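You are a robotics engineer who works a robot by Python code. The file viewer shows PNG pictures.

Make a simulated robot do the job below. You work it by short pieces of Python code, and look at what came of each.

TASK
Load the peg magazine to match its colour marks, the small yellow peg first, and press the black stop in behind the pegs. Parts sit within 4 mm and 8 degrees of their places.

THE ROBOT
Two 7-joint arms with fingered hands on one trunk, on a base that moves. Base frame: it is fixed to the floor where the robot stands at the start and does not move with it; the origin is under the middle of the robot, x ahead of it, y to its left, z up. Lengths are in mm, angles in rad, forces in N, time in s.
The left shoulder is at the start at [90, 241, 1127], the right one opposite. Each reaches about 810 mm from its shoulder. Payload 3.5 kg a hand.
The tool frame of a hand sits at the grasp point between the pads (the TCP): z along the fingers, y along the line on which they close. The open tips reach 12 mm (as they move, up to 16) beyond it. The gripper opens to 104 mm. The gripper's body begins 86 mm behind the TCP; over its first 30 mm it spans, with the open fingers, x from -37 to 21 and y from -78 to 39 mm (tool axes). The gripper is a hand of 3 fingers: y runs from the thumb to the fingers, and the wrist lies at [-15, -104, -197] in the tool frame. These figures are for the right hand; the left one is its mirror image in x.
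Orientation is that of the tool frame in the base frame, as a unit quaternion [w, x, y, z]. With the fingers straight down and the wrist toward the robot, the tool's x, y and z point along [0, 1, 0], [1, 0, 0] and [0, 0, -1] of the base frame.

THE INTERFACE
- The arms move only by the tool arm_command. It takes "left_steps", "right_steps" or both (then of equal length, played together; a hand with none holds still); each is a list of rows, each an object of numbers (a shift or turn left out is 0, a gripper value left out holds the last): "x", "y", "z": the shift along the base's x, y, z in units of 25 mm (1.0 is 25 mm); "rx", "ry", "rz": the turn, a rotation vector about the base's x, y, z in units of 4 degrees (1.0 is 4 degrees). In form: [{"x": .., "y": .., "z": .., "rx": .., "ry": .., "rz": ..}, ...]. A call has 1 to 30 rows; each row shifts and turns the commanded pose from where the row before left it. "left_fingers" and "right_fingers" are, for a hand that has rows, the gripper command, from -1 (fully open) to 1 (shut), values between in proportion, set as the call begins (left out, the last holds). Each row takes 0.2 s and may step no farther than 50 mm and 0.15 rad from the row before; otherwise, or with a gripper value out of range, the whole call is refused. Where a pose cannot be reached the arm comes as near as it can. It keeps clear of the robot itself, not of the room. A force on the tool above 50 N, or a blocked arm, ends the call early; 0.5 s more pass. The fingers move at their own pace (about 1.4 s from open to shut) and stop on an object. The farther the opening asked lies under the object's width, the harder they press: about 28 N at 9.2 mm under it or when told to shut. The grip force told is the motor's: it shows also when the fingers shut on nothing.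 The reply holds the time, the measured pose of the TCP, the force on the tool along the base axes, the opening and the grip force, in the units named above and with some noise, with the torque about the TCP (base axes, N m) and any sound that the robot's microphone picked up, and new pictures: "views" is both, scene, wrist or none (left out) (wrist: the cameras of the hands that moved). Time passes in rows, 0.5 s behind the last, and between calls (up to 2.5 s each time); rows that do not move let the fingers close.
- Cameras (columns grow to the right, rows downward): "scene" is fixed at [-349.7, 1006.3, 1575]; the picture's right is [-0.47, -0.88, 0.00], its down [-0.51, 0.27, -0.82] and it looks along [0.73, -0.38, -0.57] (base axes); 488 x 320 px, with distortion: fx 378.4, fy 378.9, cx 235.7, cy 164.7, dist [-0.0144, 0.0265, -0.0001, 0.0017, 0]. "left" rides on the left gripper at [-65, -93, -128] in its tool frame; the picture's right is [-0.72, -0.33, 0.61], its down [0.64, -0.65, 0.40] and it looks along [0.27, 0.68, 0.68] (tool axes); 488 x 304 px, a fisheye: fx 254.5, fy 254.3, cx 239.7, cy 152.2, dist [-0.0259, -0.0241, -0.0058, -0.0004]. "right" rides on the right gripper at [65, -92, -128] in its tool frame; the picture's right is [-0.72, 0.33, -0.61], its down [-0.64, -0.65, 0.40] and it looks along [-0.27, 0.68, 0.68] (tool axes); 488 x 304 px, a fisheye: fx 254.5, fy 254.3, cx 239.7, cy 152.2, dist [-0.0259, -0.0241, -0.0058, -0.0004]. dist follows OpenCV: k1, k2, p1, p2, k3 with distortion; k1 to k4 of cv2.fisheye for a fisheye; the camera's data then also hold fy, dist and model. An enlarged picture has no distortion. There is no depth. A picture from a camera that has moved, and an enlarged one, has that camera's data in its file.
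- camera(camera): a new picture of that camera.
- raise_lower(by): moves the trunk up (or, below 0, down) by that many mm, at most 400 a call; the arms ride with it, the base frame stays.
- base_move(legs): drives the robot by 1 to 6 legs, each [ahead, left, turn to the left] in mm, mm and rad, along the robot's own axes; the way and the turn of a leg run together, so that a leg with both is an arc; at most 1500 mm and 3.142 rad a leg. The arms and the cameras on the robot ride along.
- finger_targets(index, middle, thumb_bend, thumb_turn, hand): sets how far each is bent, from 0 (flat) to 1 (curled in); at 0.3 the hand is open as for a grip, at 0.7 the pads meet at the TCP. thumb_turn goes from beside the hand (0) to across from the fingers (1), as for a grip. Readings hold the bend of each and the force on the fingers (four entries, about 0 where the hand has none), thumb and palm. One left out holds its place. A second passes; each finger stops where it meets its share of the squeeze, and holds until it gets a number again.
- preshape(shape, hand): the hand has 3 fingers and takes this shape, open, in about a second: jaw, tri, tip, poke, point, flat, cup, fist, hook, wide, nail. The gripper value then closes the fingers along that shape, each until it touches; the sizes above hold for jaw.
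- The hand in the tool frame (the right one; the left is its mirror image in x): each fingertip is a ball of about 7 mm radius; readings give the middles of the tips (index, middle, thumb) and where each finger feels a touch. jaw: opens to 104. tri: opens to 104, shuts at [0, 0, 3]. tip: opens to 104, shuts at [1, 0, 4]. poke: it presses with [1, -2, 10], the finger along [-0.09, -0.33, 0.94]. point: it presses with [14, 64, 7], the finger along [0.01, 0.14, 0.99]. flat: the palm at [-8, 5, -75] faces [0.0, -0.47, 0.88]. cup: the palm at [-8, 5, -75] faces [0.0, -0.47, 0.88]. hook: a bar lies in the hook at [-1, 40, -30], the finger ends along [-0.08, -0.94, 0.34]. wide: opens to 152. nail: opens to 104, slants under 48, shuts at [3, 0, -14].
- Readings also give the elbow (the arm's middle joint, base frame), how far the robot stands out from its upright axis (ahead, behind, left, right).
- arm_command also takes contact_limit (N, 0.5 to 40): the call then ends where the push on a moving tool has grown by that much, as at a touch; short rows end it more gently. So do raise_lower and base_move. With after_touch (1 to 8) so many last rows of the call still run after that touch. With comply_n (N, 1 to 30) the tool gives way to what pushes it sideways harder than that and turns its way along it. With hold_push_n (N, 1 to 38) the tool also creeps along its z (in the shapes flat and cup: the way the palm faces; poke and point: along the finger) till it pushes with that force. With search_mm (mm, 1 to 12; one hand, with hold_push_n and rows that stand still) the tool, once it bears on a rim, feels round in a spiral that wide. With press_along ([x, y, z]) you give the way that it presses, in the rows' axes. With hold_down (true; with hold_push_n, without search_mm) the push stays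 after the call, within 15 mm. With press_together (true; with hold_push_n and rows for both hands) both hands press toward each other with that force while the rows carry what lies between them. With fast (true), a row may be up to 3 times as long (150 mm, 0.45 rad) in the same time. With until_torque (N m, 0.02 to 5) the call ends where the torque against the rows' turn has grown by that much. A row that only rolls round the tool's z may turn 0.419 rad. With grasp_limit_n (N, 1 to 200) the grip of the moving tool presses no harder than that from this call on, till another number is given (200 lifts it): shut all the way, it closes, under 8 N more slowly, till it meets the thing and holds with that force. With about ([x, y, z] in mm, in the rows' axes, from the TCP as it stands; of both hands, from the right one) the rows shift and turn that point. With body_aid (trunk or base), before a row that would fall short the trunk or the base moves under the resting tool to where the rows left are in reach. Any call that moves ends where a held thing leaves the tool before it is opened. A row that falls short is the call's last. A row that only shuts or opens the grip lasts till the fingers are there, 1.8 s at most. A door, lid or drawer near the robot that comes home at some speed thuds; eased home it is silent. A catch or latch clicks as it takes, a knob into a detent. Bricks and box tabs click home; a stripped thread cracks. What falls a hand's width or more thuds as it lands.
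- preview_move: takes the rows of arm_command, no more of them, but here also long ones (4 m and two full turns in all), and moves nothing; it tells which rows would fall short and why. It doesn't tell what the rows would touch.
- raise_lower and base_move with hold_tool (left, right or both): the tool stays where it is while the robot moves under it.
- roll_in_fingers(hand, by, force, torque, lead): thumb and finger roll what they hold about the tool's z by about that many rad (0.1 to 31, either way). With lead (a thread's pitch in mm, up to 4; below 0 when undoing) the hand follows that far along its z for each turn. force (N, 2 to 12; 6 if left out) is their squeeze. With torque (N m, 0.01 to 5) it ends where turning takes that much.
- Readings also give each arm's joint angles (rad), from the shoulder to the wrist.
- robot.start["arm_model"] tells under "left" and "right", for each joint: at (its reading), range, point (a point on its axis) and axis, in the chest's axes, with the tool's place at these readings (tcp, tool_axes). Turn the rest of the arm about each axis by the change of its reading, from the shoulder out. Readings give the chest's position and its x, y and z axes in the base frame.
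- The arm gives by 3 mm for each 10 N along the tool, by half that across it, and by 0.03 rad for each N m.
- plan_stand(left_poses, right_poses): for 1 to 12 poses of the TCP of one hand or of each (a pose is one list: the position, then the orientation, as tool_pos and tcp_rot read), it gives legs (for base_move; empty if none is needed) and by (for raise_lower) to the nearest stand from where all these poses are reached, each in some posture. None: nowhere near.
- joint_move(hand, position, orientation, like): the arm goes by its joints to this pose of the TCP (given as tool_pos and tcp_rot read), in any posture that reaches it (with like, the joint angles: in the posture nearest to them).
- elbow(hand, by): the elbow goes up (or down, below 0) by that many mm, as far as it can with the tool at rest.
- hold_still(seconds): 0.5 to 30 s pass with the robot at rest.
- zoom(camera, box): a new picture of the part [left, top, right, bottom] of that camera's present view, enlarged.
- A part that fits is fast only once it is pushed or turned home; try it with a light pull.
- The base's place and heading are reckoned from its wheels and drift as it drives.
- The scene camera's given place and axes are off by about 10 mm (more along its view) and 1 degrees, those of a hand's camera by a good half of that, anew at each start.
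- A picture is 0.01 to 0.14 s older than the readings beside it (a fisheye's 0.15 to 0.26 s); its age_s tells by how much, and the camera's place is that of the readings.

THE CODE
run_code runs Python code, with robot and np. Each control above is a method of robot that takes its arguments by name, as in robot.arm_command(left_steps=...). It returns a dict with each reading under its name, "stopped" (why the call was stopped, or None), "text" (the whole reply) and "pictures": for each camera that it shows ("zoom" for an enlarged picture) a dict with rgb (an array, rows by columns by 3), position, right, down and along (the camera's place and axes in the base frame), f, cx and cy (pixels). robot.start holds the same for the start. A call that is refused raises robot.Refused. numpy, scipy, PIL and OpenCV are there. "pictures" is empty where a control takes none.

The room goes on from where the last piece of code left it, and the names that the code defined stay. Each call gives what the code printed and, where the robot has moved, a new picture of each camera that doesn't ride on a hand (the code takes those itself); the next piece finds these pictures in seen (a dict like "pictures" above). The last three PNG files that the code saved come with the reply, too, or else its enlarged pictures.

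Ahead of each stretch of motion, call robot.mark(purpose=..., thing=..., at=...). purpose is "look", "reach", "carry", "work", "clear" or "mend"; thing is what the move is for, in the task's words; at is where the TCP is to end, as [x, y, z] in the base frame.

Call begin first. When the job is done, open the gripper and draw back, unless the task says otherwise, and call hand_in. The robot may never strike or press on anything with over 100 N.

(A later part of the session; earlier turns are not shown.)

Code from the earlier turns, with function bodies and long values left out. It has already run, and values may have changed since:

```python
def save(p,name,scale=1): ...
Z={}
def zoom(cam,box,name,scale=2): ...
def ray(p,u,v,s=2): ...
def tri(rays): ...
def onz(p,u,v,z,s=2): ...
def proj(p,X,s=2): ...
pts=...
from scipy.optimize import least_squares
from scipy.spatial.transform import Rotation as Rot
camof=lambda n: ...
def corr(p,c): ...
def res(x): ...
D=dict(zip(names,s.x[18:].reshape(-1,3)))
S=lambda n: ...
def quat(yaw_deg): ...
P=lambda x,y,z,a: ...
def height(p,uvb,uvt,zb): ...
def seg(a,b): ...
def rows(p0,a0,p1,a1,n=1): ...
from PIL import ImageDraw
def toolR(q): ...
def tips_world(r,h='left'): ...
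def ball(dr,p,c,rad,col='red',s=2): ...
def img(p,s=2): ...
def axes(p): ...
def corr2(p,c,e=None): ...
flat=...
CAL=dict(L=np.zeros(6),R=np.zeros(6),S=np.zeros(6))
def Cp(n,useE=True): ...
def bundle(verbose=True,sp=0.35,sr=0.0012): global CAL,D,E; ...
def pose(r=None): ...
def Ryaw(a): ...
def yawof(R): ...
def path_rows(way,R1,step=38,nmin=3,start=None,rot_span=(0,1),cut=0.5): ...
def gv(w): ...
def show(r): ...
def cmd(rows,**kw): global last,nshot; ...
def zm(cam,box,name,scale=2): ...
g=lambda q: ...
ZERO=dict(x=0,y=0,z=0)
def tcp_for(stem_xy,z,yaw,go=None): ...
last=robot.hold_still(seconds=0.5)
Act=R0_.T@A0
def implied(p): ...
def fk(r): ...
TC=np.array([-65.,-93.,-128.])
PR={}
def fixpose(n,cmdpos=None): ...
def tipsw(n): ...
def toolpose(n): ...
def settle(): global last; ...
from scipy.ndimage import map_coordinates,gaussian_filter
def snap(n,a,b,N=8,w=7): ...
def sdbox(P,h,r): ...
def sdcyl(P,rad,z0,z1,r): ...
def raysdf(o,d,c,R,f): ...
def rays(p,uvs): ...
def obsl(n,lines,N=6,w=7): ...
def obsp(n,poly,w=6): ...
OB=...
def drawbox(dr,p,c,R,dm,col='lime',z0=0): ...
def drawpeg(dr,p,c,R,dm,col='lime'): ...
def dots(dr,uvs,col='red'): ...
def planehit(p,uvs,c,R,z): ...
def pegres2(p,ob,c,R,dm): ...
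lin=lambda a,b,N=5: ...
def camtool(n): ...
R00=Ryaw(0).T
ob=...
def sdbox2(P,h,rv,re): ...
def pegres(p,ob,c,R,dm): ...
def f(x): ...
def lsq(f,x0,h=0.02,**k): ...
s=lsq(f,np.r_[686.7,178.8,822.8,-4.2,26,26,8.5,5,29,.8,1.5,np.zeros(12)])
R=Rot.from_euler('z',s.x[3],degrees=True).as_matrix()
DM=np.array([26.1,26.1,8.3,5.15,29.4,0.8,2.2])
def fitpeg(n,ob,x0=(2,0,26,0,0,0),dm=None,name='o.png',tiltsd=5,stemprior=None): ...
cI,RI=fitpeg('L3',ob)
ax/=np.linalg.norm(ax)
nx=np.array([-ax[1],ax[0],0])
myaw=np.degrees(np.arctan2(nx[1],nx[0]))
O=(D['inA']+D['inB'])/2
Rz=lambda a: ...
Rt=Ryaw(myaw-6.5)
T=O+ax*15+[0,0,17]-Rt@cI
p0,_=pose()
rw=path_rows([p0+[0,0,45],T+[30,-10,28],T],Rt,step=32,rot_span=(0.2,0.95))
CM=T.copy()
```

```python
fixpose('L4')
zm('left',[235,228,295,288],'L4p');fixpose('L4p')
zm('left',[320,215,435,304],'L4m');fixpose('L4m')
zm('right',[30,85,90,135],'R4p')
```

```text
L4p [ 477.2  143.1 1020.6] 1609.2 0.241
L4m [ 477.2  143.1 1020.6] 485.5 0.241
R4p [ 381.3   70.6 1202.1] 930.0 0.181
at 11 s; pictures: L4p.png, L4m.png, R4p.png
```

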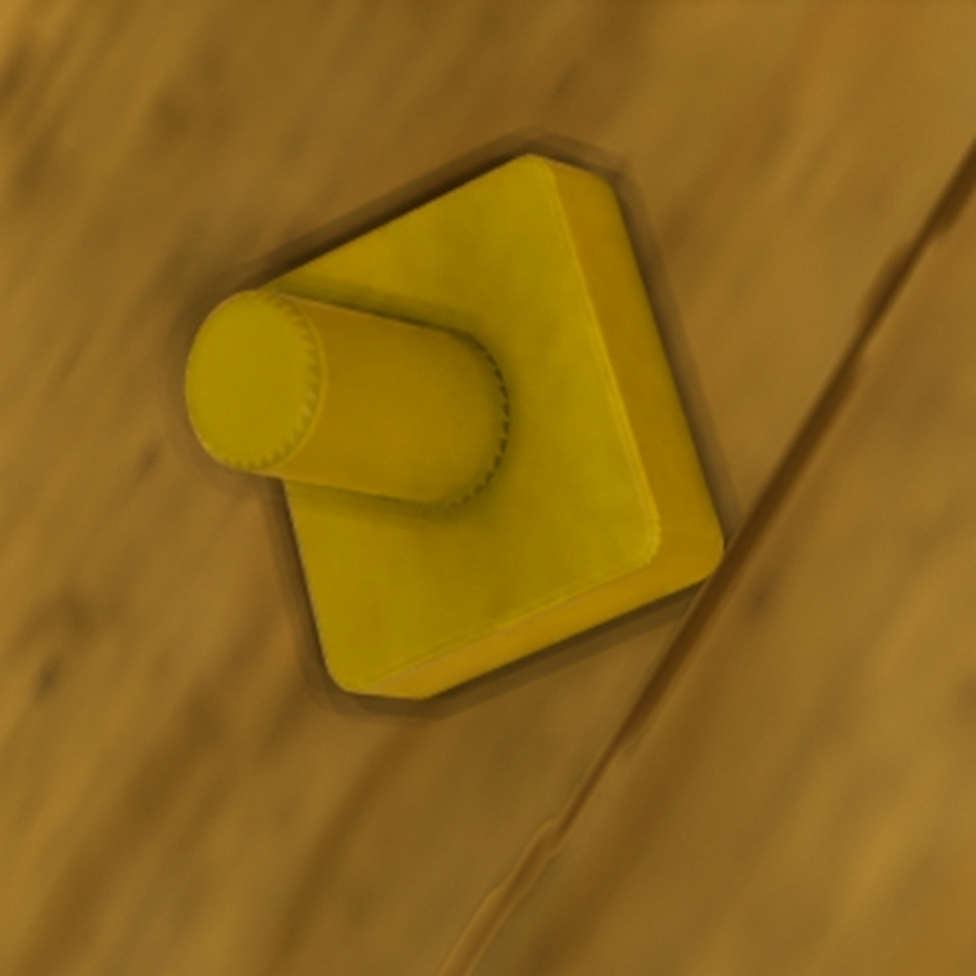

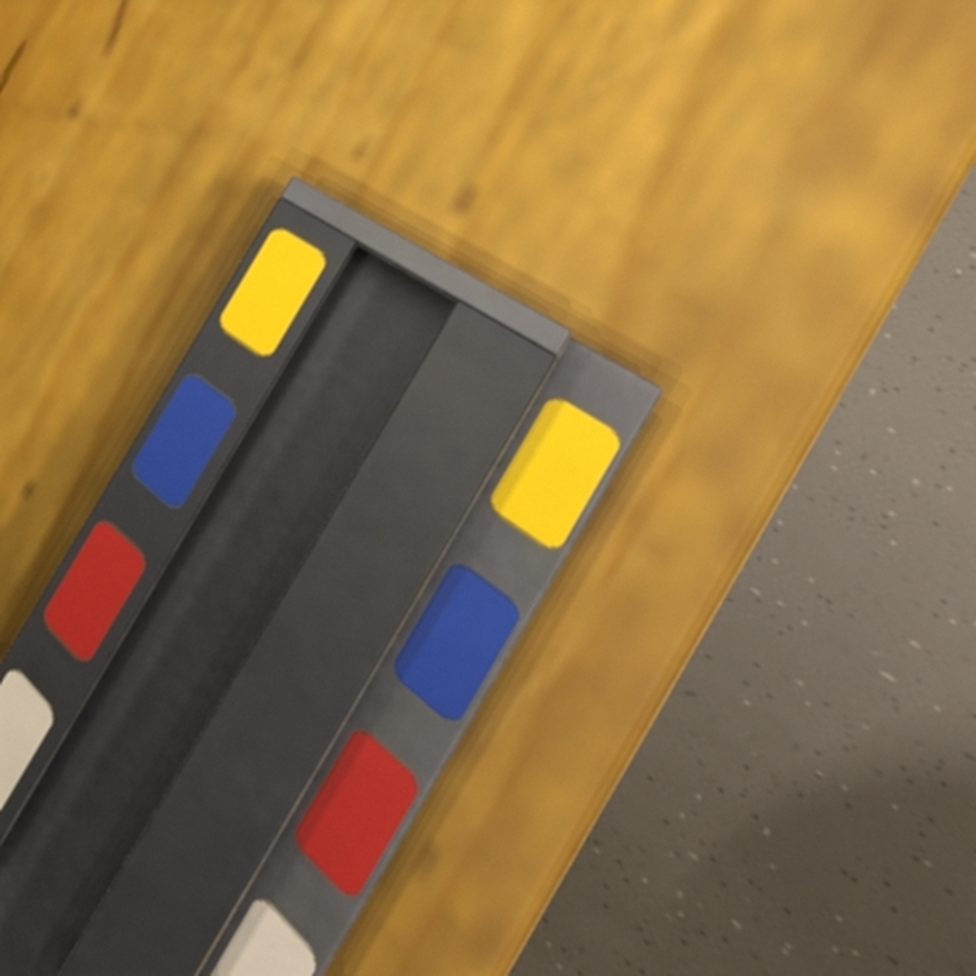

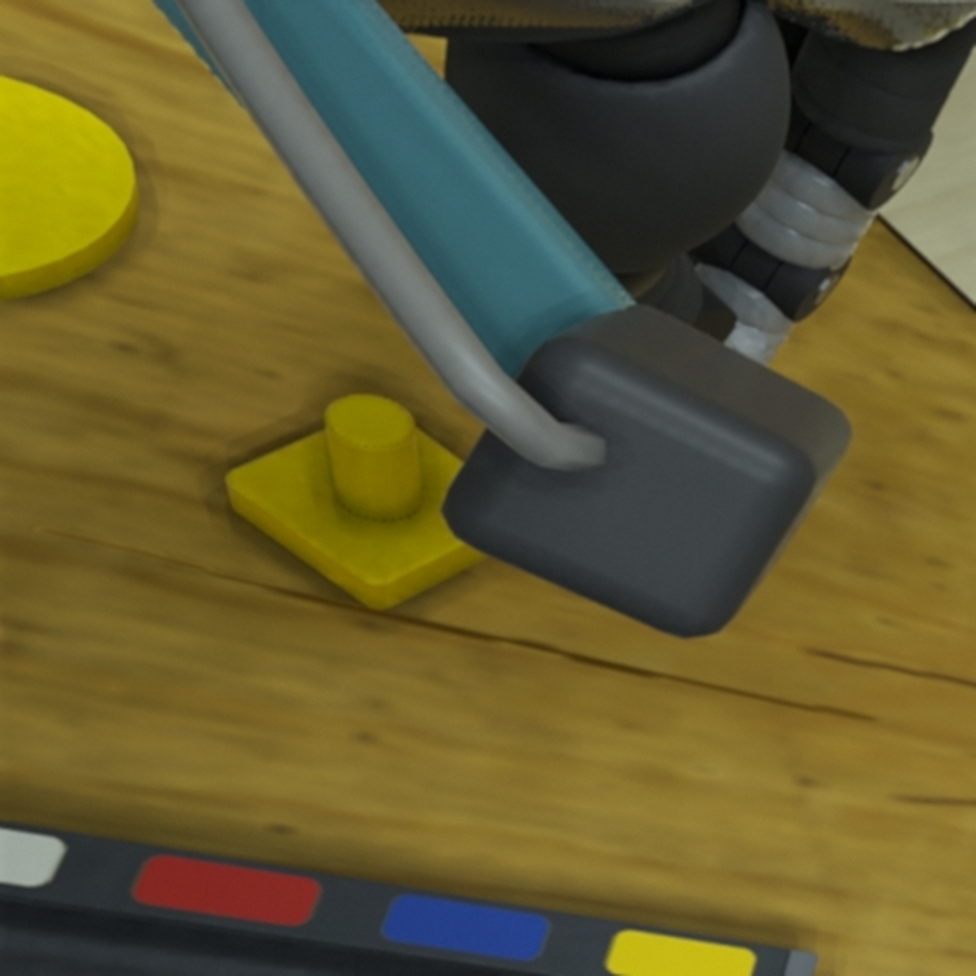

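```python
from scipy.ndimage import label,binary_fill_holes
def blob(n,uv,z=830):
    I=gaussian_filter(Z[n]['rgb'].astype(float),(0.7,0.7,0));u,v=int(uv[0]/2),int(uv[1]/2)
    c=I[v-1:v+2,u-1:u+2].mean((0,1));bg=np.array([75.,75,75]);dv=c-bg
    m=((I-bg)@dv/(dv@dv)>0.5)&(np.linalg.norm((I-bg)-((I-bg)@dv/(dv@dv))[...,None]*dv,axis=2)<0.25*np.linalg.norm(dv)+8)
    if c[0]>150 and c[2]<110 and c[1]>130: m&=((I-bg)@dv/(dv@dv)>0.72)
    L,_=label(m);m=binary_fill_holes(L==L[v,u]);vv,uu=np.nonzero(m)
    p=Cp(n);d=p['along']+np.outer((uu-p['cx'])/p['f'],p['right'])+np.outer((vv-p['cy'])/p['f'],p['down'])
    t=(z-p['position'][2])/d[:,2];X=p['position']+d*t[:,None];w=t**3
    o=proj(p,(X*w[:,None]).sum(0)/w.sum())
    if np.linalg.norm(o-uv)>7: print('blob off',n,uv,o);return tuple(uv)
    return tuple(o)
for k,uv in dict(Ytop=(273,292),Btop=(184,441),Rtop=(95,591),Ylow=(556,473),Blow=(457,642),Rlow=(356,813)).items(): pts[k]['L4m']=uv
for k in flat[0][:5]+flat[1]:
    for n in pts[k]: pts[k][n]=blob(n,pts[k][n])
pts['endA']['L4m']=(293,177);pts['endB']['L4m']=(569,332);pts['flend']['L4m']=(660,388)
pts['slotA']=dict(L4m=(356,245),Lmag=(402,288),Rmag=(860,480));pts['slotB']=dict(L4m=(458,302),Lmag=(462,284),Rmag=(848,519))
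pts['y2top']=dict(L4p=(252,380),R4p=(370,419))
bundle(sp=0.7,sr=0.0017)
ob4=(obsl('L4p',[((287,490),(328,668)),((358,694),(415,699)),((435,694),(705,580)),((721,530),(615,195)),((598,177),(545,158)),((515,158),(280,279))]),
     obsp('L4p',[(262,290),(235,295),(208,318),(190,355),(186,395),(195,432),(218,460),(250,472),(280,478)]),
     [(1,-1,lin((553,180),(655,520))),(0,-1,lin((372,685),(640,566)))],[(485,350),(503,380),(510,415),(503,455),(485,487)])
c4,R4=fitpeg('L4p',ob4,x0=(20,-15,70,0,0,-10),tiltsd=0.2)
pp,R=toolpose('L4p');print(pp+R@c4,yawof(R),np.degrees(np.arctan2((R@R4)[1,0],(R@R4)[0,0])))
def frame():
    global ax,nx,myaw,O
    ax=D['Ytop']-D['Gtop']+D['Ylow']-D['Glow'];ax[2]=0;ax/=np.linalg.norm(ax);nx=np.array([-ax[1],ax[0],0]);myaw=np.degrees(np.arctan2(nx[1],nx[0]))
    O=(D['inA']+D['inB'])/2;O[2]=np.mean([D[k][2] for k in flat[1]]);print('O',O,myaw)
frame()
mf=lambda X:np.array([(X-O)@ax,(X-O)@nx,X[2]-O[2]])
for k in('y2top','Ytop','Btop','Gtop','Ylow','Glow','slotA','slotB','endA','endB','inA','inB','lipA','lipB'):print(k,D[k],mf(D[k]))
```

```text
cost 38.586674244361845 n 423
L [ 2.34  1.47 -2.86] [0.12 0.05 0.25] +- [0.49 0.48 0.68] [0.13 0.13 0.12]
R [2.54 3.48 0.75] [-0.44  0.11  0.25] +- [0.87 0.77 1.29] [0.16 0.19 0.15]
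S [-2.81 -4.74  0.57] [-0.72  0.14  0.24] +- [1.15 1.23 2.4 ] [0.06 0.05 0.17]
L0 [0.25 0.1  0.02] [ 0.04 -0.04  0.02]
L1 [-0.43  0.1   0.61] [ 0.02  0.03 -0.03]
L2 [-0.05  0.18 -0.32] [-0.02  0.01  0.01]
L4 [ 0.14 -0.39 -0.3 ] [-0.03 -0.    0.01]
R0 [0.5  0.04 0.47] [ 0.   -0.04 -0.01]
('pCb', 'Ryel', array([-4.44, -1.14]))
('Smach', (560, 556), np.float64(1.1723629962601159))
('Rmach', (785, 843), np.float64(-1.1438169619009972))
('L1fi2', (660, 684), np.float64(1.0289198558792965))
foot in tool [ 32.55 -20.44  70.97] rot(fwd,left,up) [ 0.14  0.37 -9.39] sd [0.11 0.08 0.21 0.15 0.14 0.18] rms 0.081 stem@grip [ 32.48 -20.29  47.97]
[538.55 250.16 821.49] 7.430135678413201 -1.9590563374175463
O [416.05 281.48 824.52] 30.616628364468962
y2top [539.88 252.38 846.68] [88.11 91.74 22.15]
Ytop [501.15 162.23 836.61] [145.96  12.5   12.09]
Btop [487.79 184.77 836.63] [119.76  12.48  12.1 ]
Gtop [447.85 252.05 836.68] [41.53 12.38 12.16]
Ylow [471.49 144.74 824.46] [145.91 -21.94  -0.06]
Glow [418.39 234.69 824.56] [ 41.46 -21.82   0.03]
slotA [502.66 148.5  836.01] [158.55   6.81  11.48]
slotB [491.77 141.96 836.15] [158.64  -5.9   11.62]
endA [514.18 150.48 835.84] [162.71  17.73  11.32]
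endB [484.4  133.17 836.27] [162.44 -16.71  11.75]
inA [427.77 288.15 831.28] [ 0.23 13.48  6.76]
inB [404.34 274.81 831.64] [ -0.23 -13.48   7.12]
lipA [446.94 263.5  836.41] [31.21 17.43 11.88]
lipB [417.45 246.08 836.43] [ 31.18 -16.83  11.91]
at 11 s; pictures: o.png
```

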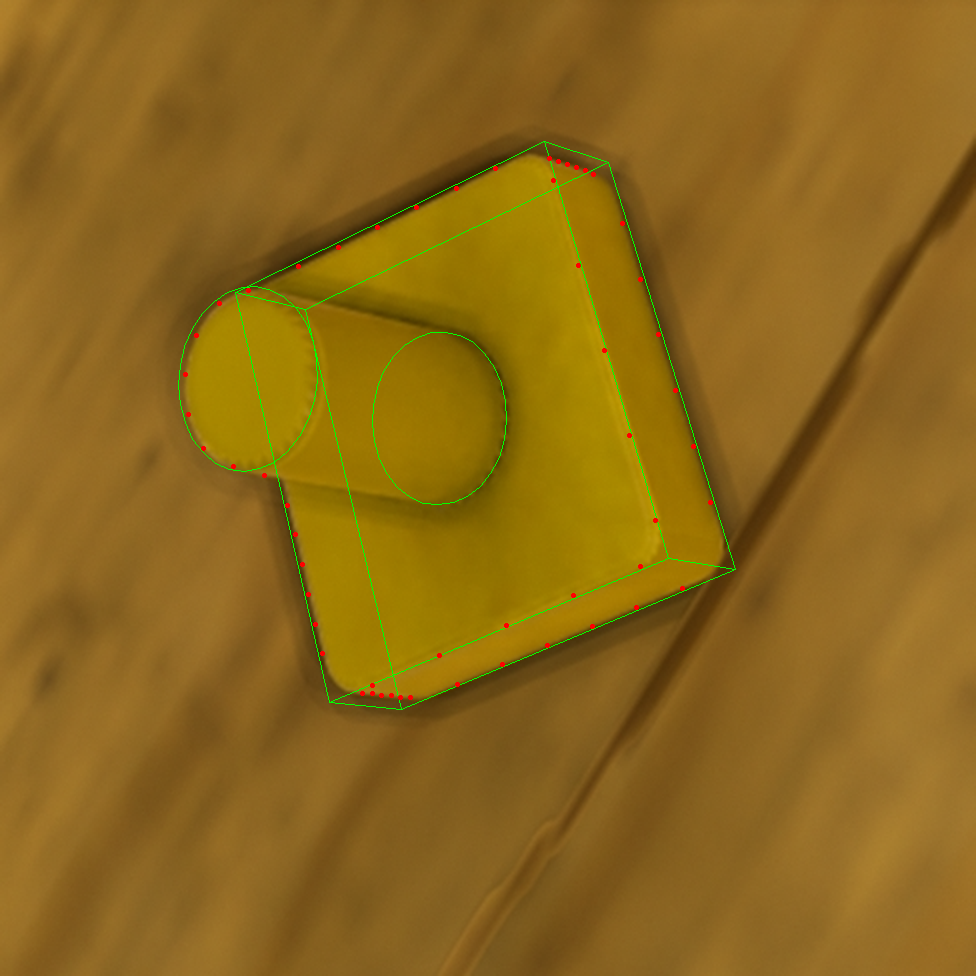

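```python
GO=np.array([2.5,0.5,0])
pp,R=toolpose('L4p');foot=pp+R@c4
T=tcp_for(foot[:2],821.4+24.8,-2.0)
rw=path_rows([T+[0,0,38],T],Ryaw(-2.0),step=16,start=(pp,R),rot_span=(0,0.6))
robot.mark(purpose='mend',thing='small yellow peg',at=T.tolist())
cmd(rw,left_fingers=gv(26));settle();CM=T.copy()
zm('left',[205,160,285,230],'L5');fixpose('L5',CM);print(T,PR['L5'][0])
q=camtool('L5');im=img(q);dr=ImageDraw.Draw(im);drawpeg(dr,q,np.array([2.5,0.5,24.8]),R00,DM);im.save('L5.png')
```

```text
stop: None | t 13.2 pos [535.7 247.4 846.7] yaw -1.95 z axis [-0.0044, -0.007, -1.0] F [1.1, -0.3, -0.6] T [0.0, -0.01, 0.04] w 24.9 gf 0.0 
 tips [[-6.2, 20.5, 3.1], [10.7, 19.8, 3.4], [0.4, -21.2, 3.5]] [0.0, 0.0, 0.0, 0.1, 0.0, 0.0] base [2.1, 3.1, 0.003]
stop: None | t 13.7 pos [535.8 247.4 846.7] yaw -1.95 z axis [-0.0044, -0.007, -1.0] F [0.4, -0.5, -0.3] T [0.01, -0.03, 0.03] w 24.9 gf 0.1 
 tips [[-6.2, 20.5, 3.1], [10.7, 19.8, 3.4], [0.4, -21.2, 3.5]] [0.1, 0.0, 0.0, 0.0, 0.0, 0.0] base [2.1, 3.1, 0.003]
L5 [442.1 185.4 975.2] 1482.1 0.253
[537.97 247.68 846.2 ] [536.97 247.29 846.61]
at 14 s; pictures: scene, L5.png
```

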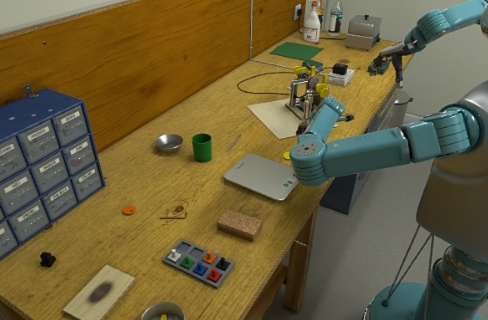

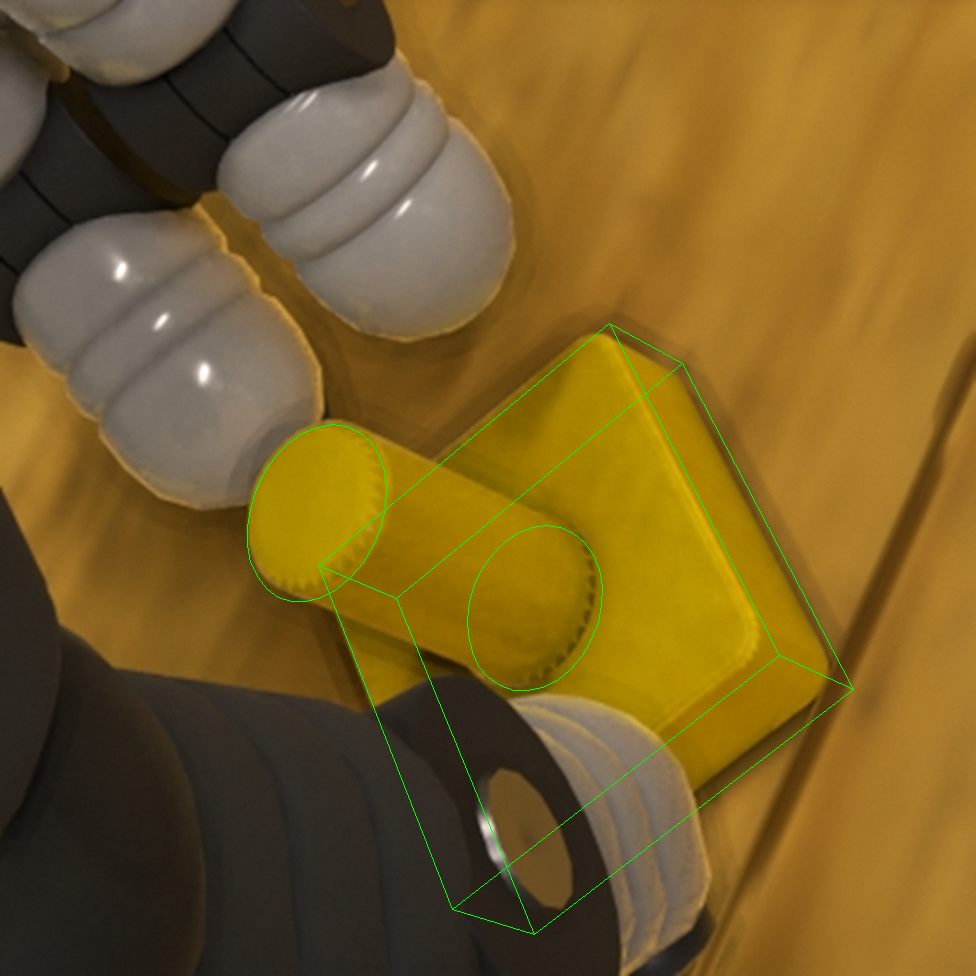

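```python
cmd([ZERO]*3,left_fingers=1,grasp_limit_n=5);settle()
zm('left',[205,160,285,230],'L6');fixpose('L6',CM)
```

```text
stop: None | t 15.4 pos [535.8 247.4 846.7] yaw -1.95 z axis [-0.0044, -0.007, -1.0] F [0.4, 0.2, -0.6] T [0.05, 0.0, 0.01] w 1.9 gf 3.3 
 tips [[-6.1, 8.7, 3.7], [11.9, 7.5, 4.6], [0.7, -8.9, 2.3]] [1.9, 1.7, 0.0, 0.0, 2.9, 0.0] base [2.1, 3.1, 0.003]
   left_touch: [[-2.3, 5.3, 3.5], [7.1, 4.1, 3.7], [1.2, -3.2, 2.9]]
stop: None | t 15.9 pos [535.8 247.4 846.7] yaw -1.95 z axis [-0.0044, -0.007, -1.0] F [-0.1, 0.1, -0.4] T [0.03, -0.02, 0.01] w 2.2 gf 3.7 
 tips [[-6.1, 8.7, 3.7], [11.9, 7.5, 4.6], [0.7, -8.9, 2.3]] [1.9, 1.7, 0.0, 0.0, 3.0, 0.0] base [2.1, 3.1, 0.003]
   left_touch: [[-1.9, 5.5, 4.3], [6.8, 3.5, 4.0], [1.3, -2.3, 3.0]]
L6 [442.1 185.4 975.3] 1482.1 0.238
at 16 s; pictures: scene, L6.png
```

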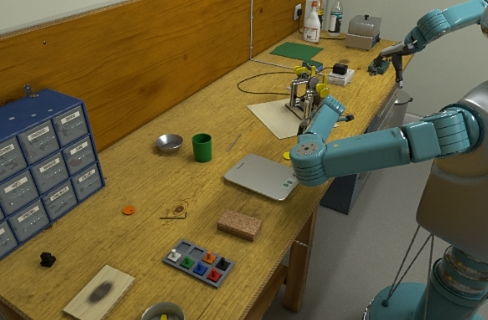

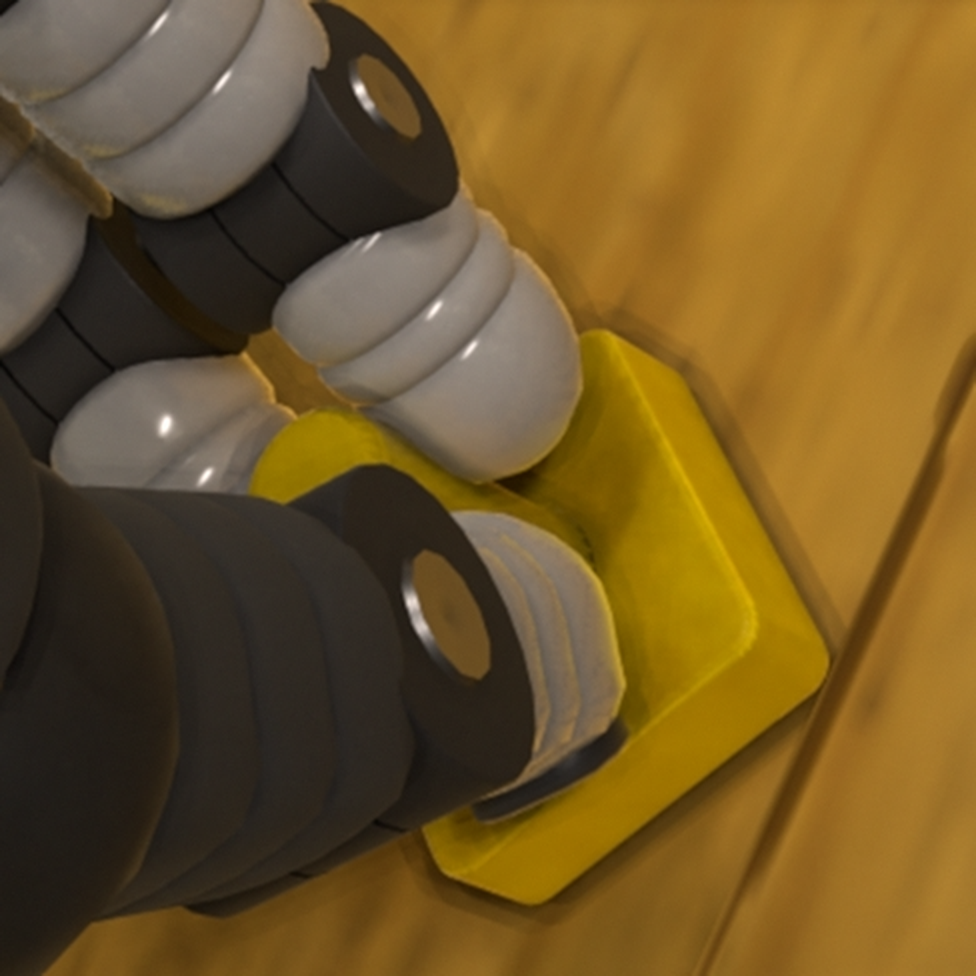

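```python
def autoob(n,c,R,w=7,dm=None,crease=True):
    dm=DM if dm is None else dm;q=camtool(n);h=dm[0]/2;t=dm[2];k=0.25
    U=lambda *v:proj(q,c+R@np.array(v,float));cr=h-0.3*dm[6]
    box=obsl(n,[(U(h-3,-h+k,k),U(-h+3,-h+k,k)),(U(-h+k,-h+3,k),U(-h+k,h-3,k))],10,w)
    box+=obsl(n,[(U(cr,-cr,1.5),U(cr,-cr,t-1.5)),(U(-cr,cr,1.5),U(-cr,cr,t-1.5)),(U(-h+2.2,h-k,t-k),U(-h+5,h-k,t-k))],3,w)
    a=np.radians([-15,5,25,45,65]);pl=[U((dm[3]-.3)*np.cos(x),(dm[3]-.3)*np.sin(x),dm[4]-.3) for x in a]
    stem=obsp(n,pl,w)
    cre=[(1,-1,obsl(n,[(U(h-3,-h+k,t-k),U(-h+3,-h+k,t-k))],6,min(w,5))),(0,-1,obsl(n,[(U(-h+k,-h+3,t-k),U(-h+k,h-3,t-k))],6,min(w,5)))] if crease else []
    return (box,stem,cre)
def inhand(n,c,R,name='o.png',crease=False,**k):
    import io,contextlib
    for i,w in enumerate((12,7,5)):
        ob=autoob(n,c,R,w,crease=crease and i>0);x0=np.r_[c,np.degrees(Rot.from_matrix(R00.T@R).as_rotvec())]
        with contextlib.redirect_stdout(io.StringIO()) as o: c,R=fitpeg(n,ob,x0=x0,name=name,**k)
    print(o.getvalue().strip());return c,R
cI,RI=inhand('L6',np.array([2.6,0.9,24.8]),R00,stemprior=np.array([2.7,0.9]),tiltsd=2,name='o1.png')
pyaw=np.degrees(Rot.from_matrix(R00.T@RI).as_rotvec())[2]
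Rt=Ryaw(myaw-pyaw)
T=O+ax*15+[0,0,17]-Rt@cI;print(T)
p0,R0=PR['L6']
rw=path_rows([p0+[0,0,32],T+[15,0,14],T],Rt,step=24,rot_span=(0.15,0.95),start=(p0,R0))
robot.mark(purpose='carry',thing='small yellow peg',at=T.tolist())
cmd(rw);settle();CM=T.copy()
zm('left',[205,160,285,230],'L7');fixpose('L7',CM)
zm('left',[230,130,390,290],'L7m');fixpose('L7m',CM)
```

```text
foot in tool [ 2.56  1.22 24.45] rot(fwd,left,up) [0.57 1.53 0.8 ] sd [0.12 0.16 0.34 0.36 0.44 0.22] rms 0.061 stem@grip [2.34 1.84 1.46]
[423.9  265.74 865.97]
stop: None | t 18.0 pos [424.5 264.4 865.1] yaw 29.74 z axis [0.0007, -0.0027, -1.0] F [0.1, -0.6, 0.3] T [-0.02, -0.03, 0.06] w 3.0 gf 4.6 
 tips [[-5.6, 7.9, 3.9], [10.9, 6.7, 4.1], [0.7, -8.9, 2.3]] [3.0, 3.3, 0.0, 0.0, 4.2, 0.1] base [2.1, 3.1, 0.003]
   left_touch: [[-1.6, 5.2, 4.2], [6.1, 3.9, 3.8], [1.3, -3.3, 2.6]]
stop: None | t 18.5 pos [424.8 264.5 865.2] yaw 29.74 z axis [-0.0027, -0.0007, -1.0] F [0.3, 0.3, -0.3] T [0.04, -0.01, -0.02] w 3.0 gf 4.8 
 tips [[-5.6, 7.9, 3.9], [10.9, 6.7, 4.1], [0.7, -8.9, 2.3]] [3.0, 3.3, 0.0, 0.1, 4.3, 0.1] base [2.1, 3.1, 0.003]
   left_touch: [[-2.6, 5.2, 3.7], [6.6, 4.4, 3.8], [1.9, -3.2, 3.5]]
L7 [377.7 163.  995.5] 1482.1 0.252
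L7m [377.7 163.  995.5] 578.4 0.252
at 19 s; pictures: scene, o1.png, L7.png, L7m.png
```

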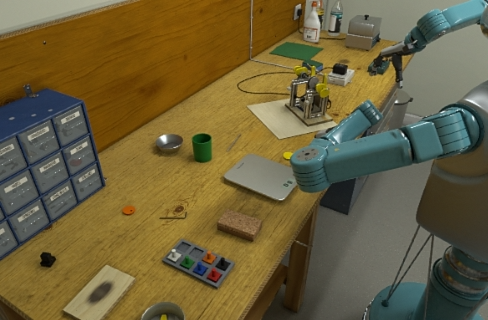

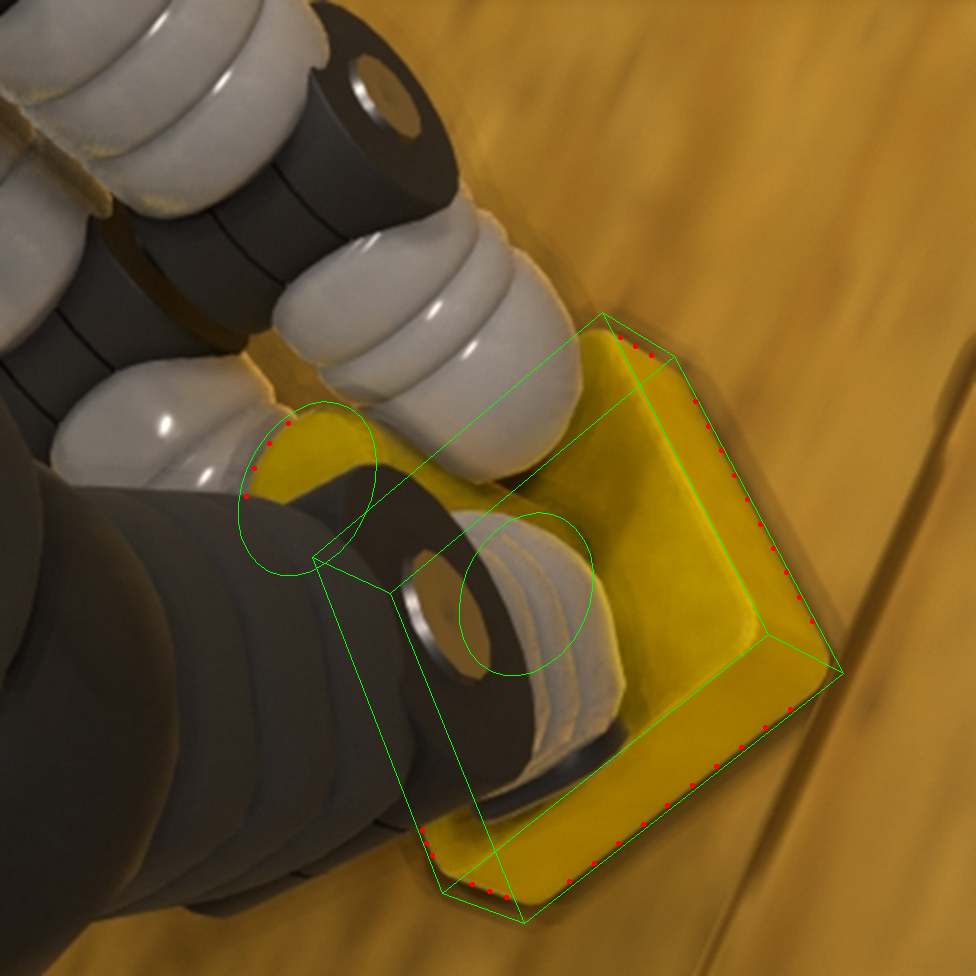

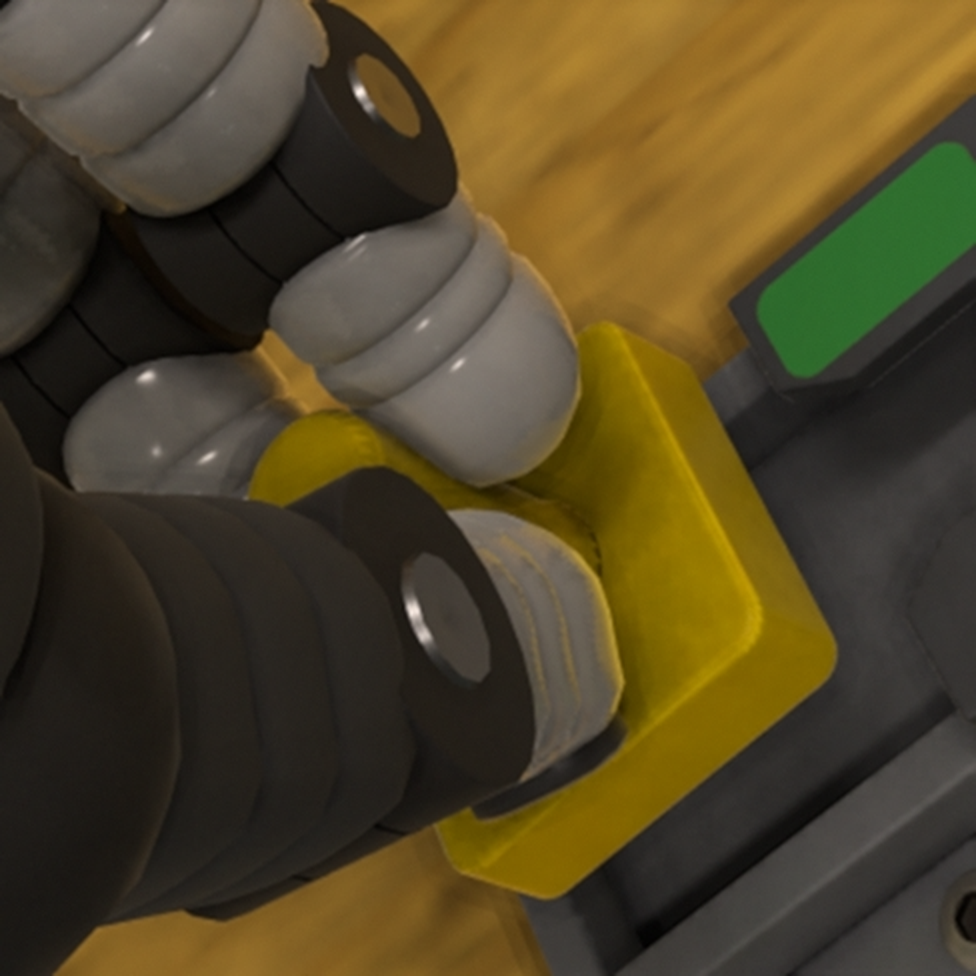

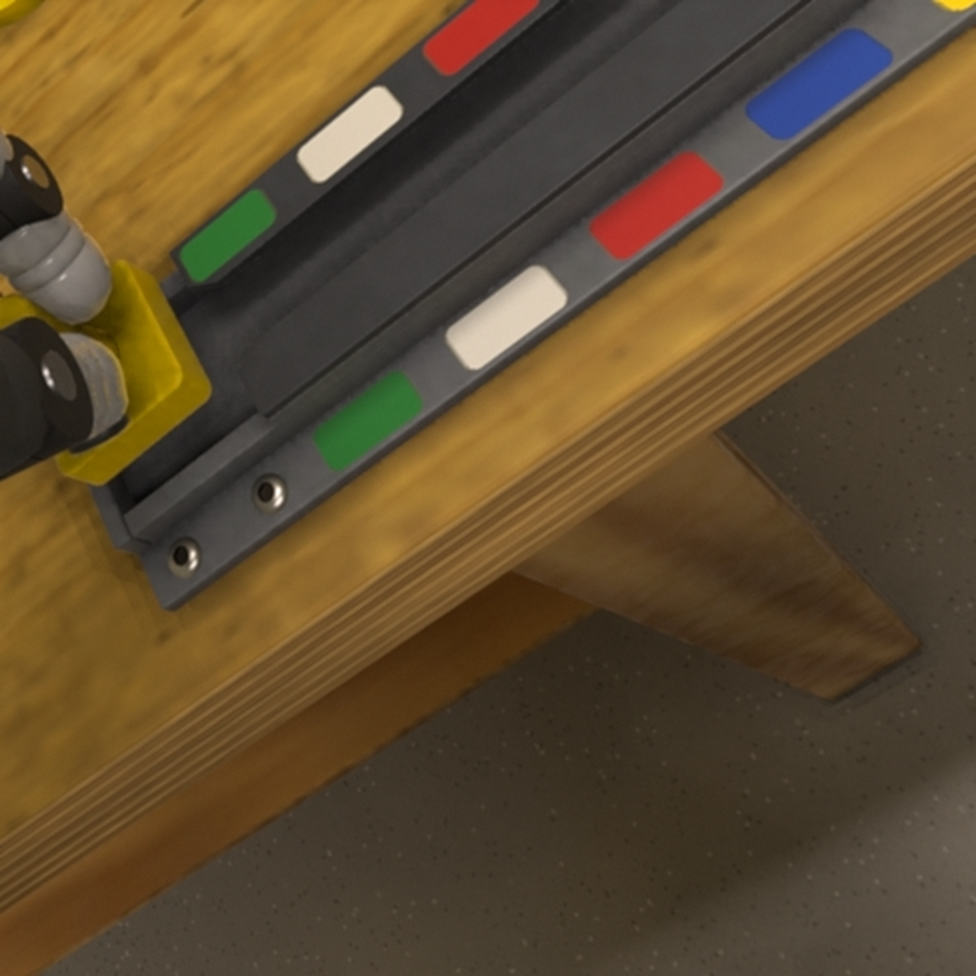

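```python
zm('left',[250,185,320,255],'L7c');fixpose('L7c',CM)
zm('left',[265,75,395,205],'L7f');fixpose('L7f',CM)
zm('scene',[308,146,346,179],'S7')
```

```text
L7c [377.7 163.  995.5] 1529.9 0.252
L7f [377.7 163.  995.5] 754.7 0.252
S7 [-349.7 1006.3 1575. ] 3685.8 0.084
at 19 s; pictures: L7c.png, L7f.png, S7.png
```

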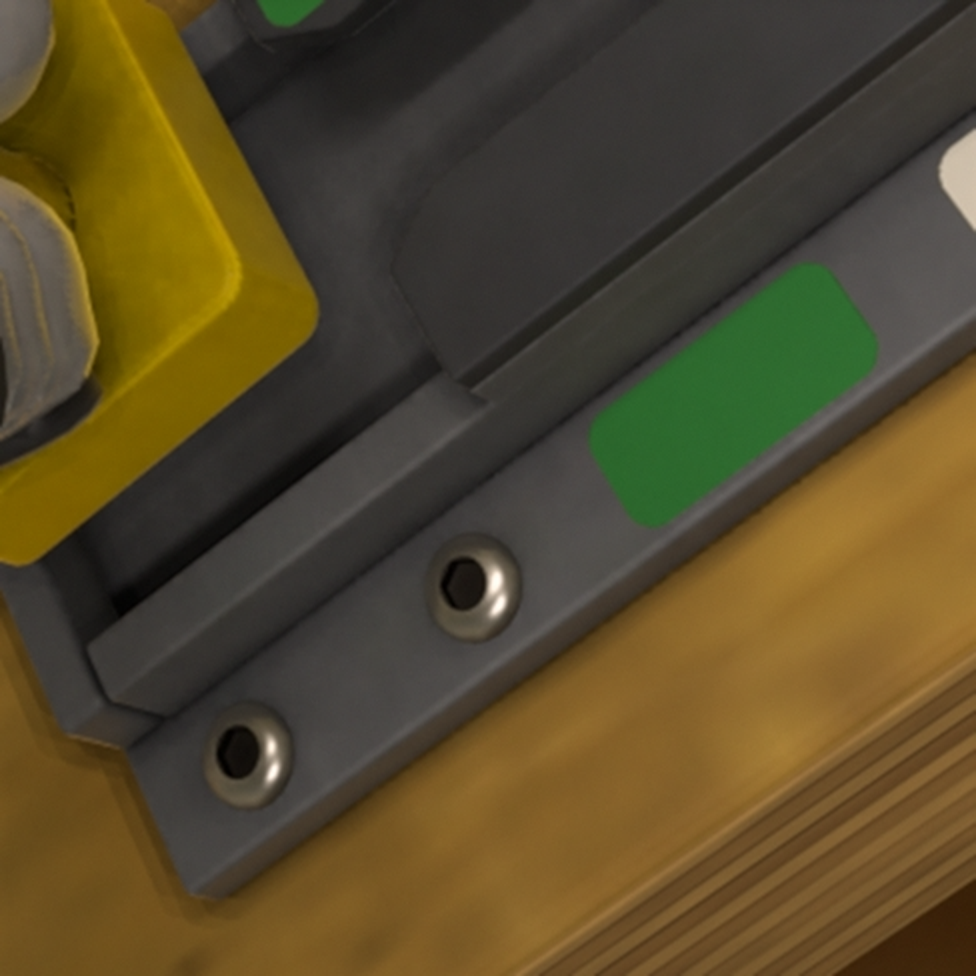

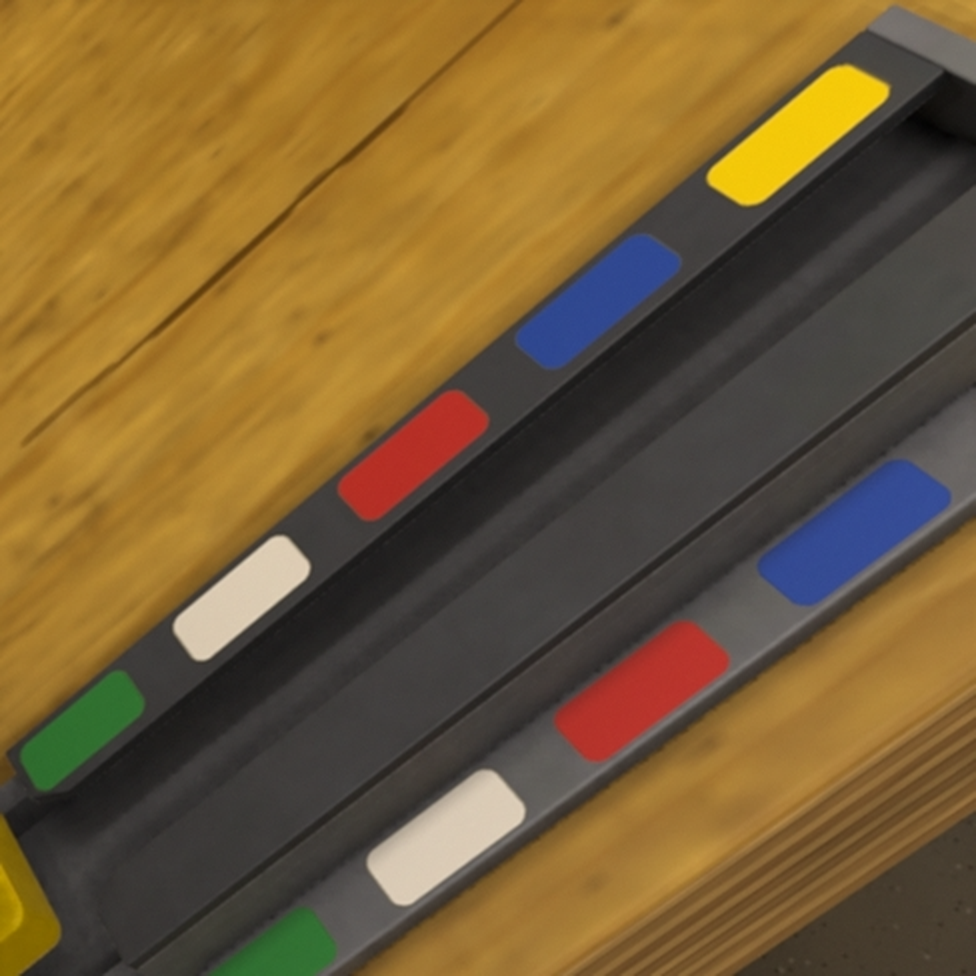

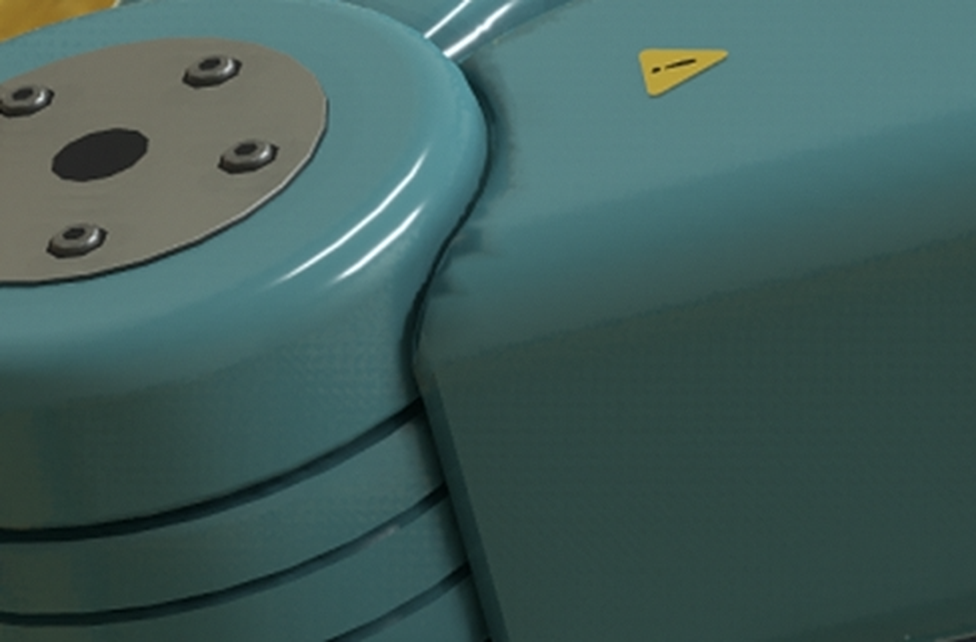

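```python
for k,uv in dict(Ytop=(798,136),Btop=(598,302),Rtop=(413,456),Wtop=(241,598),Gtop=(82,731),Blow=(854,533),Rlow=(642,691),Wlow=(446,838)).items(): pts[k]['L7f']=blob('L7f',uv)
pts['Glow']['L7c']=blob('L7c',(733,395))
pts['scr1']['L7c']=(463,583);pts['scr2']['L7c']=(238,752);pts['inB']['L7c']=(87,648);pts['lipB']['L7c']=(455,381);pts['lipB2']['L7c']=(392,270);pts['lipA']['L7']=(729,303);pts['flc']['L7c']=(192,890)
pts['endA']['L7f']=(895,6);pts['slotA']['L7f']=(942,73)
pts['lipA2']['L7']=(779,392)
bundle(sp=0.7,sr=0.0017);frame()
for k in('Ytop','Btop','Rtop','Wtop','Gtop','Ylow','Glow','scr1','scr2','slotA','slotB','endA','endB','inA','inB','lipA','lipB','lipA2','lipB2','flc'):print(k,mf(D[k]))
p=Cp('L7c');e=[mf(onz(p,*uv,O[2]+7)) for uv in snap('L7c',(125,618),(425,383),6,6)];print(np.array(e))
cI,RI=inhand('L7',cI,RI,stemprior=np.array([2.6,1.0]),tiltsd=3,name='o1.png')
def pegmag(pp,R,c,Rp):
    Mx=np.array([nx,-ax,[0,0,1]]).T
    f=mf(pp+R@c);rv=np.degrees(Rot.from_matrix(Mx.T@R@Rp).as_rotvec());print('foot along/across/up',f,'rot about (across,-along,up)',rv);return f,rv
pp,R=toolpose('L7');print(pp);pegmag(pp,R,cI,RI)
```

```text
cost 43.49841119667725 n 467
L [ 2.19  1.24 -2.38] [0.04 0.09 0.19] +- [0.47 0.46 0.62] [0.12 0.13 0.11]
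R [2.76 3.48 1.3 ] [-0.43  0.07  0.19] +- [0.84 0.75 1.25] [0.15 0.18 0.15]
S [-2.67 -4.73  1.23] [-0.73  0.15  0.19] +- [1.13 1.2  2.25] [0.06 0.05 0.15]
L0 [ 0.31 -0.12  0.16] [ 0.03 -0.05 -0.02]
L1 [-0.47 -0.02  0.65] [ 0.02  0.02 -0.04]
L2 [-0.08  0.06 -0.27] [-0.02  0.01  0.01]
L4 [ 0.13 -0.69 -0.21] [-0.04 -0.    0.  ]
L7 [-0.15  0.79 -0.36] [0.01 0.02 0.07]
R0 [0.68 0.03 0.6 ] [-0.   -0.05 -0.01]
('pCb', 'Ryel', array([-4.41, -1.21]))
('Smach', (560, 556), np.float64(1.1575312809056921))
('Rmach', (748, 828), np.float64(-0.9818174817019152))
('Rmach', (785, 843), np.float64(-1.1594315921574623))
('L1fi2', (660, 684), np.float64(1.1633562329027427))
O [416.45 280.95 824.49] 30.660784602482675
Ytop [145.72  12.41  12.04]
Btop [119.55  12.39  12.07]
Rtop [93.41 12.38 12.1 ]
Wtop [67.34 12.35 12.11]
Gtop [41.28 12.33 12.14]
Ylow [145.72 -22.03  -0.05]
Glow [ 41.27 -21.95   0.01]
scr1 [ 21.72 -21.97   1.17]
scr2 [  3.71 -22.01   1.2 ]
slotA [158.32   6.7   11.73]
slotB [158.43  -5.98  11.69]
endA [162.59  17.61  11.29]
endB [162.23 -16.79  11.83]
inA [ 0.08 13.43  6.68]
inB [ -0.08 -13.43   6.7 ]
lipA [30.99 17.38 11.9 ]
lipB [ 31.   -16.93  11.85]
lipA2 [31.01  9.16 12.13]
lipB2 [30.95 -8.78 11.68]
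flc [ -3.85 -26.47  -0.65]
[[  5.37 -13.38   7.  ]
 [  9.55 -13.39   7.  ]
 [ 13.67 -13.42   7.  ]
 [ 17.75 -13.39   7.  ]
 [ 21.78 -13.42   7.  ]
 [ 25.77 -13.44   7.  ]]
foot in tool [ 1.54  1.1  24.4 ] rot(fwd,left,up) [-1.44  1.78  0.62] sd [0.12 0.16 0.33 0.4  0.42 0.22] rms 0.073 stem@grip [2.12 1.81 1.42]
[424.51 266.12 865.8 ]
foot along/across/up [15.33  0.43 16.9 ] rot about (across,-along,up) [-1.4   1.93 -0.16]
at 19 s; pictures: o1.png
```

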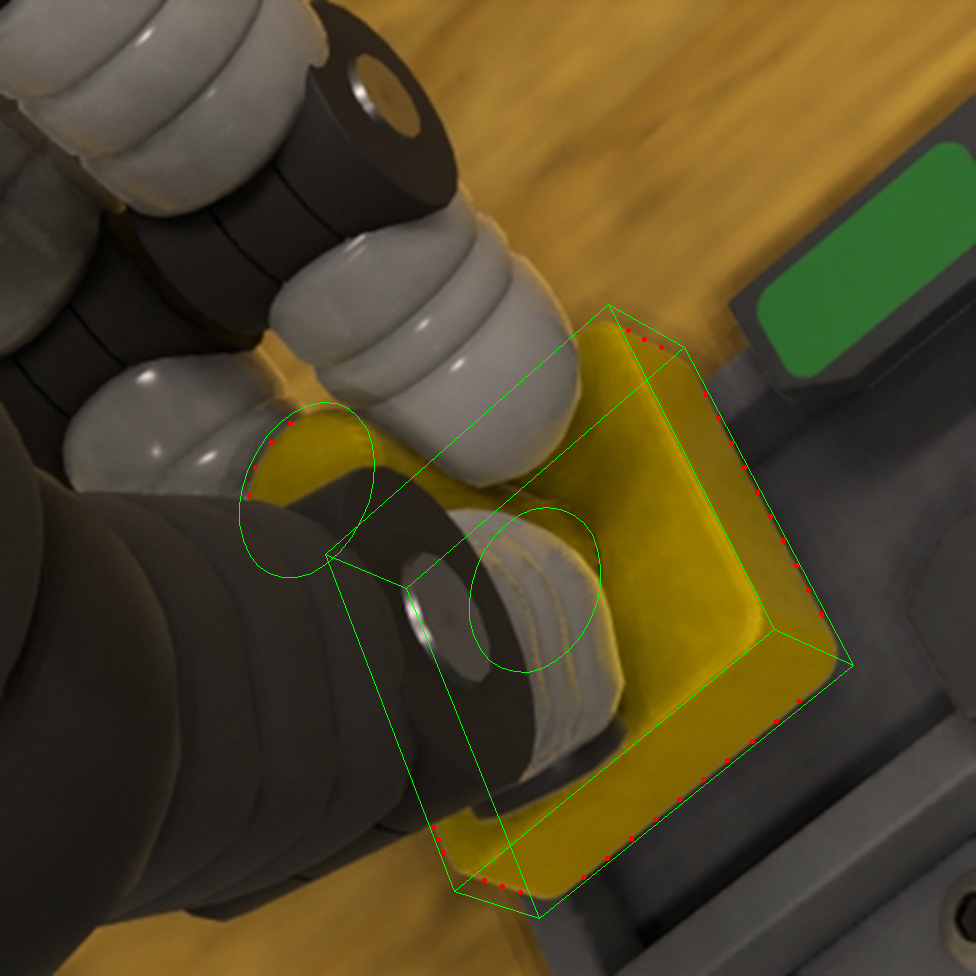

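```python
def row(d,rz=0): d=np.array(d,float)/25;return dict(x=float(d[0]),y=float(d[1]),z=float(d[2]),rz=rz/4)
up=np.array([0,0,1.])
rw=[row(-up*4-nx*0.2),row(-up*3.5),row(-up*2),row(-up*1.5),row(-up*1.5),row(-up*1.8),row(-up*1.5),row(-up*1.1)]
CM=pp-up*16.9-nx*0.2
robot.mark(purpose='carry',thing='small yellow peg',at=CM.tolist())
cmd(rw,contact_limit=3);settle();print(last['left_mean force'])
zm('left',[205,160,285,230],'L8');fixpose('L8')
zm('left',[235,130,355,250],'L8m');fixpose('L8m')
```

```text
stop: None | t 20.5 pos [423.9 265.2 849.8] yaw 29.74 z axis [-0.0027, -0.0007, -1.0] F [-0.4, -0.7, 1.4] T [0.0, 0.02, 0.01] w 3.0 gf 5.1 
 tips [[-5.6, 7.9, 3.9], [10.9, 6.7, 4.1], [0.7, -8.9, 2.3]] [2.9, 3.1, 0.0, 0.0, 5.3, 0.1] base [2.1, 3.1, 0.003]
   left_touch: [[-2.8, 5.0, 3.2], [5.9, 3.9, 4.0], [0.9, -3.5, 2.4]]
stop: None | t 21.0 pos [423.9 265.3 849.7] yaw 29.74 z axis [-0.0027, -0.0007, -1.0] F [-1.3, -1.5, 1.0] T [0.05, 0.01, -0.01] w 2.9 gf 5.0 
 tips [[-5.6, 7.9, 3.9], [10.9, 6.7, 4.1], [0.7, -8.9, 2.3]] [3.0, 3.2, 0.0, 0.1, 5.4, 0.0] base [2.1, 3.1, 0.003]
   left_touch: [[-2.1, 4.2, 2.8], [6.2, 4.4, 4.4], [1.6, -2.9, 3.5]]
[-0.62, -0.92, 1.55]
L8 [377.2 162.8 978.4] 1482.1 0.237
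L8m [377.2 162.8 978.4] 898.4 0.237
at 21 s; pictures: scene, L8.png, L8m.png
```

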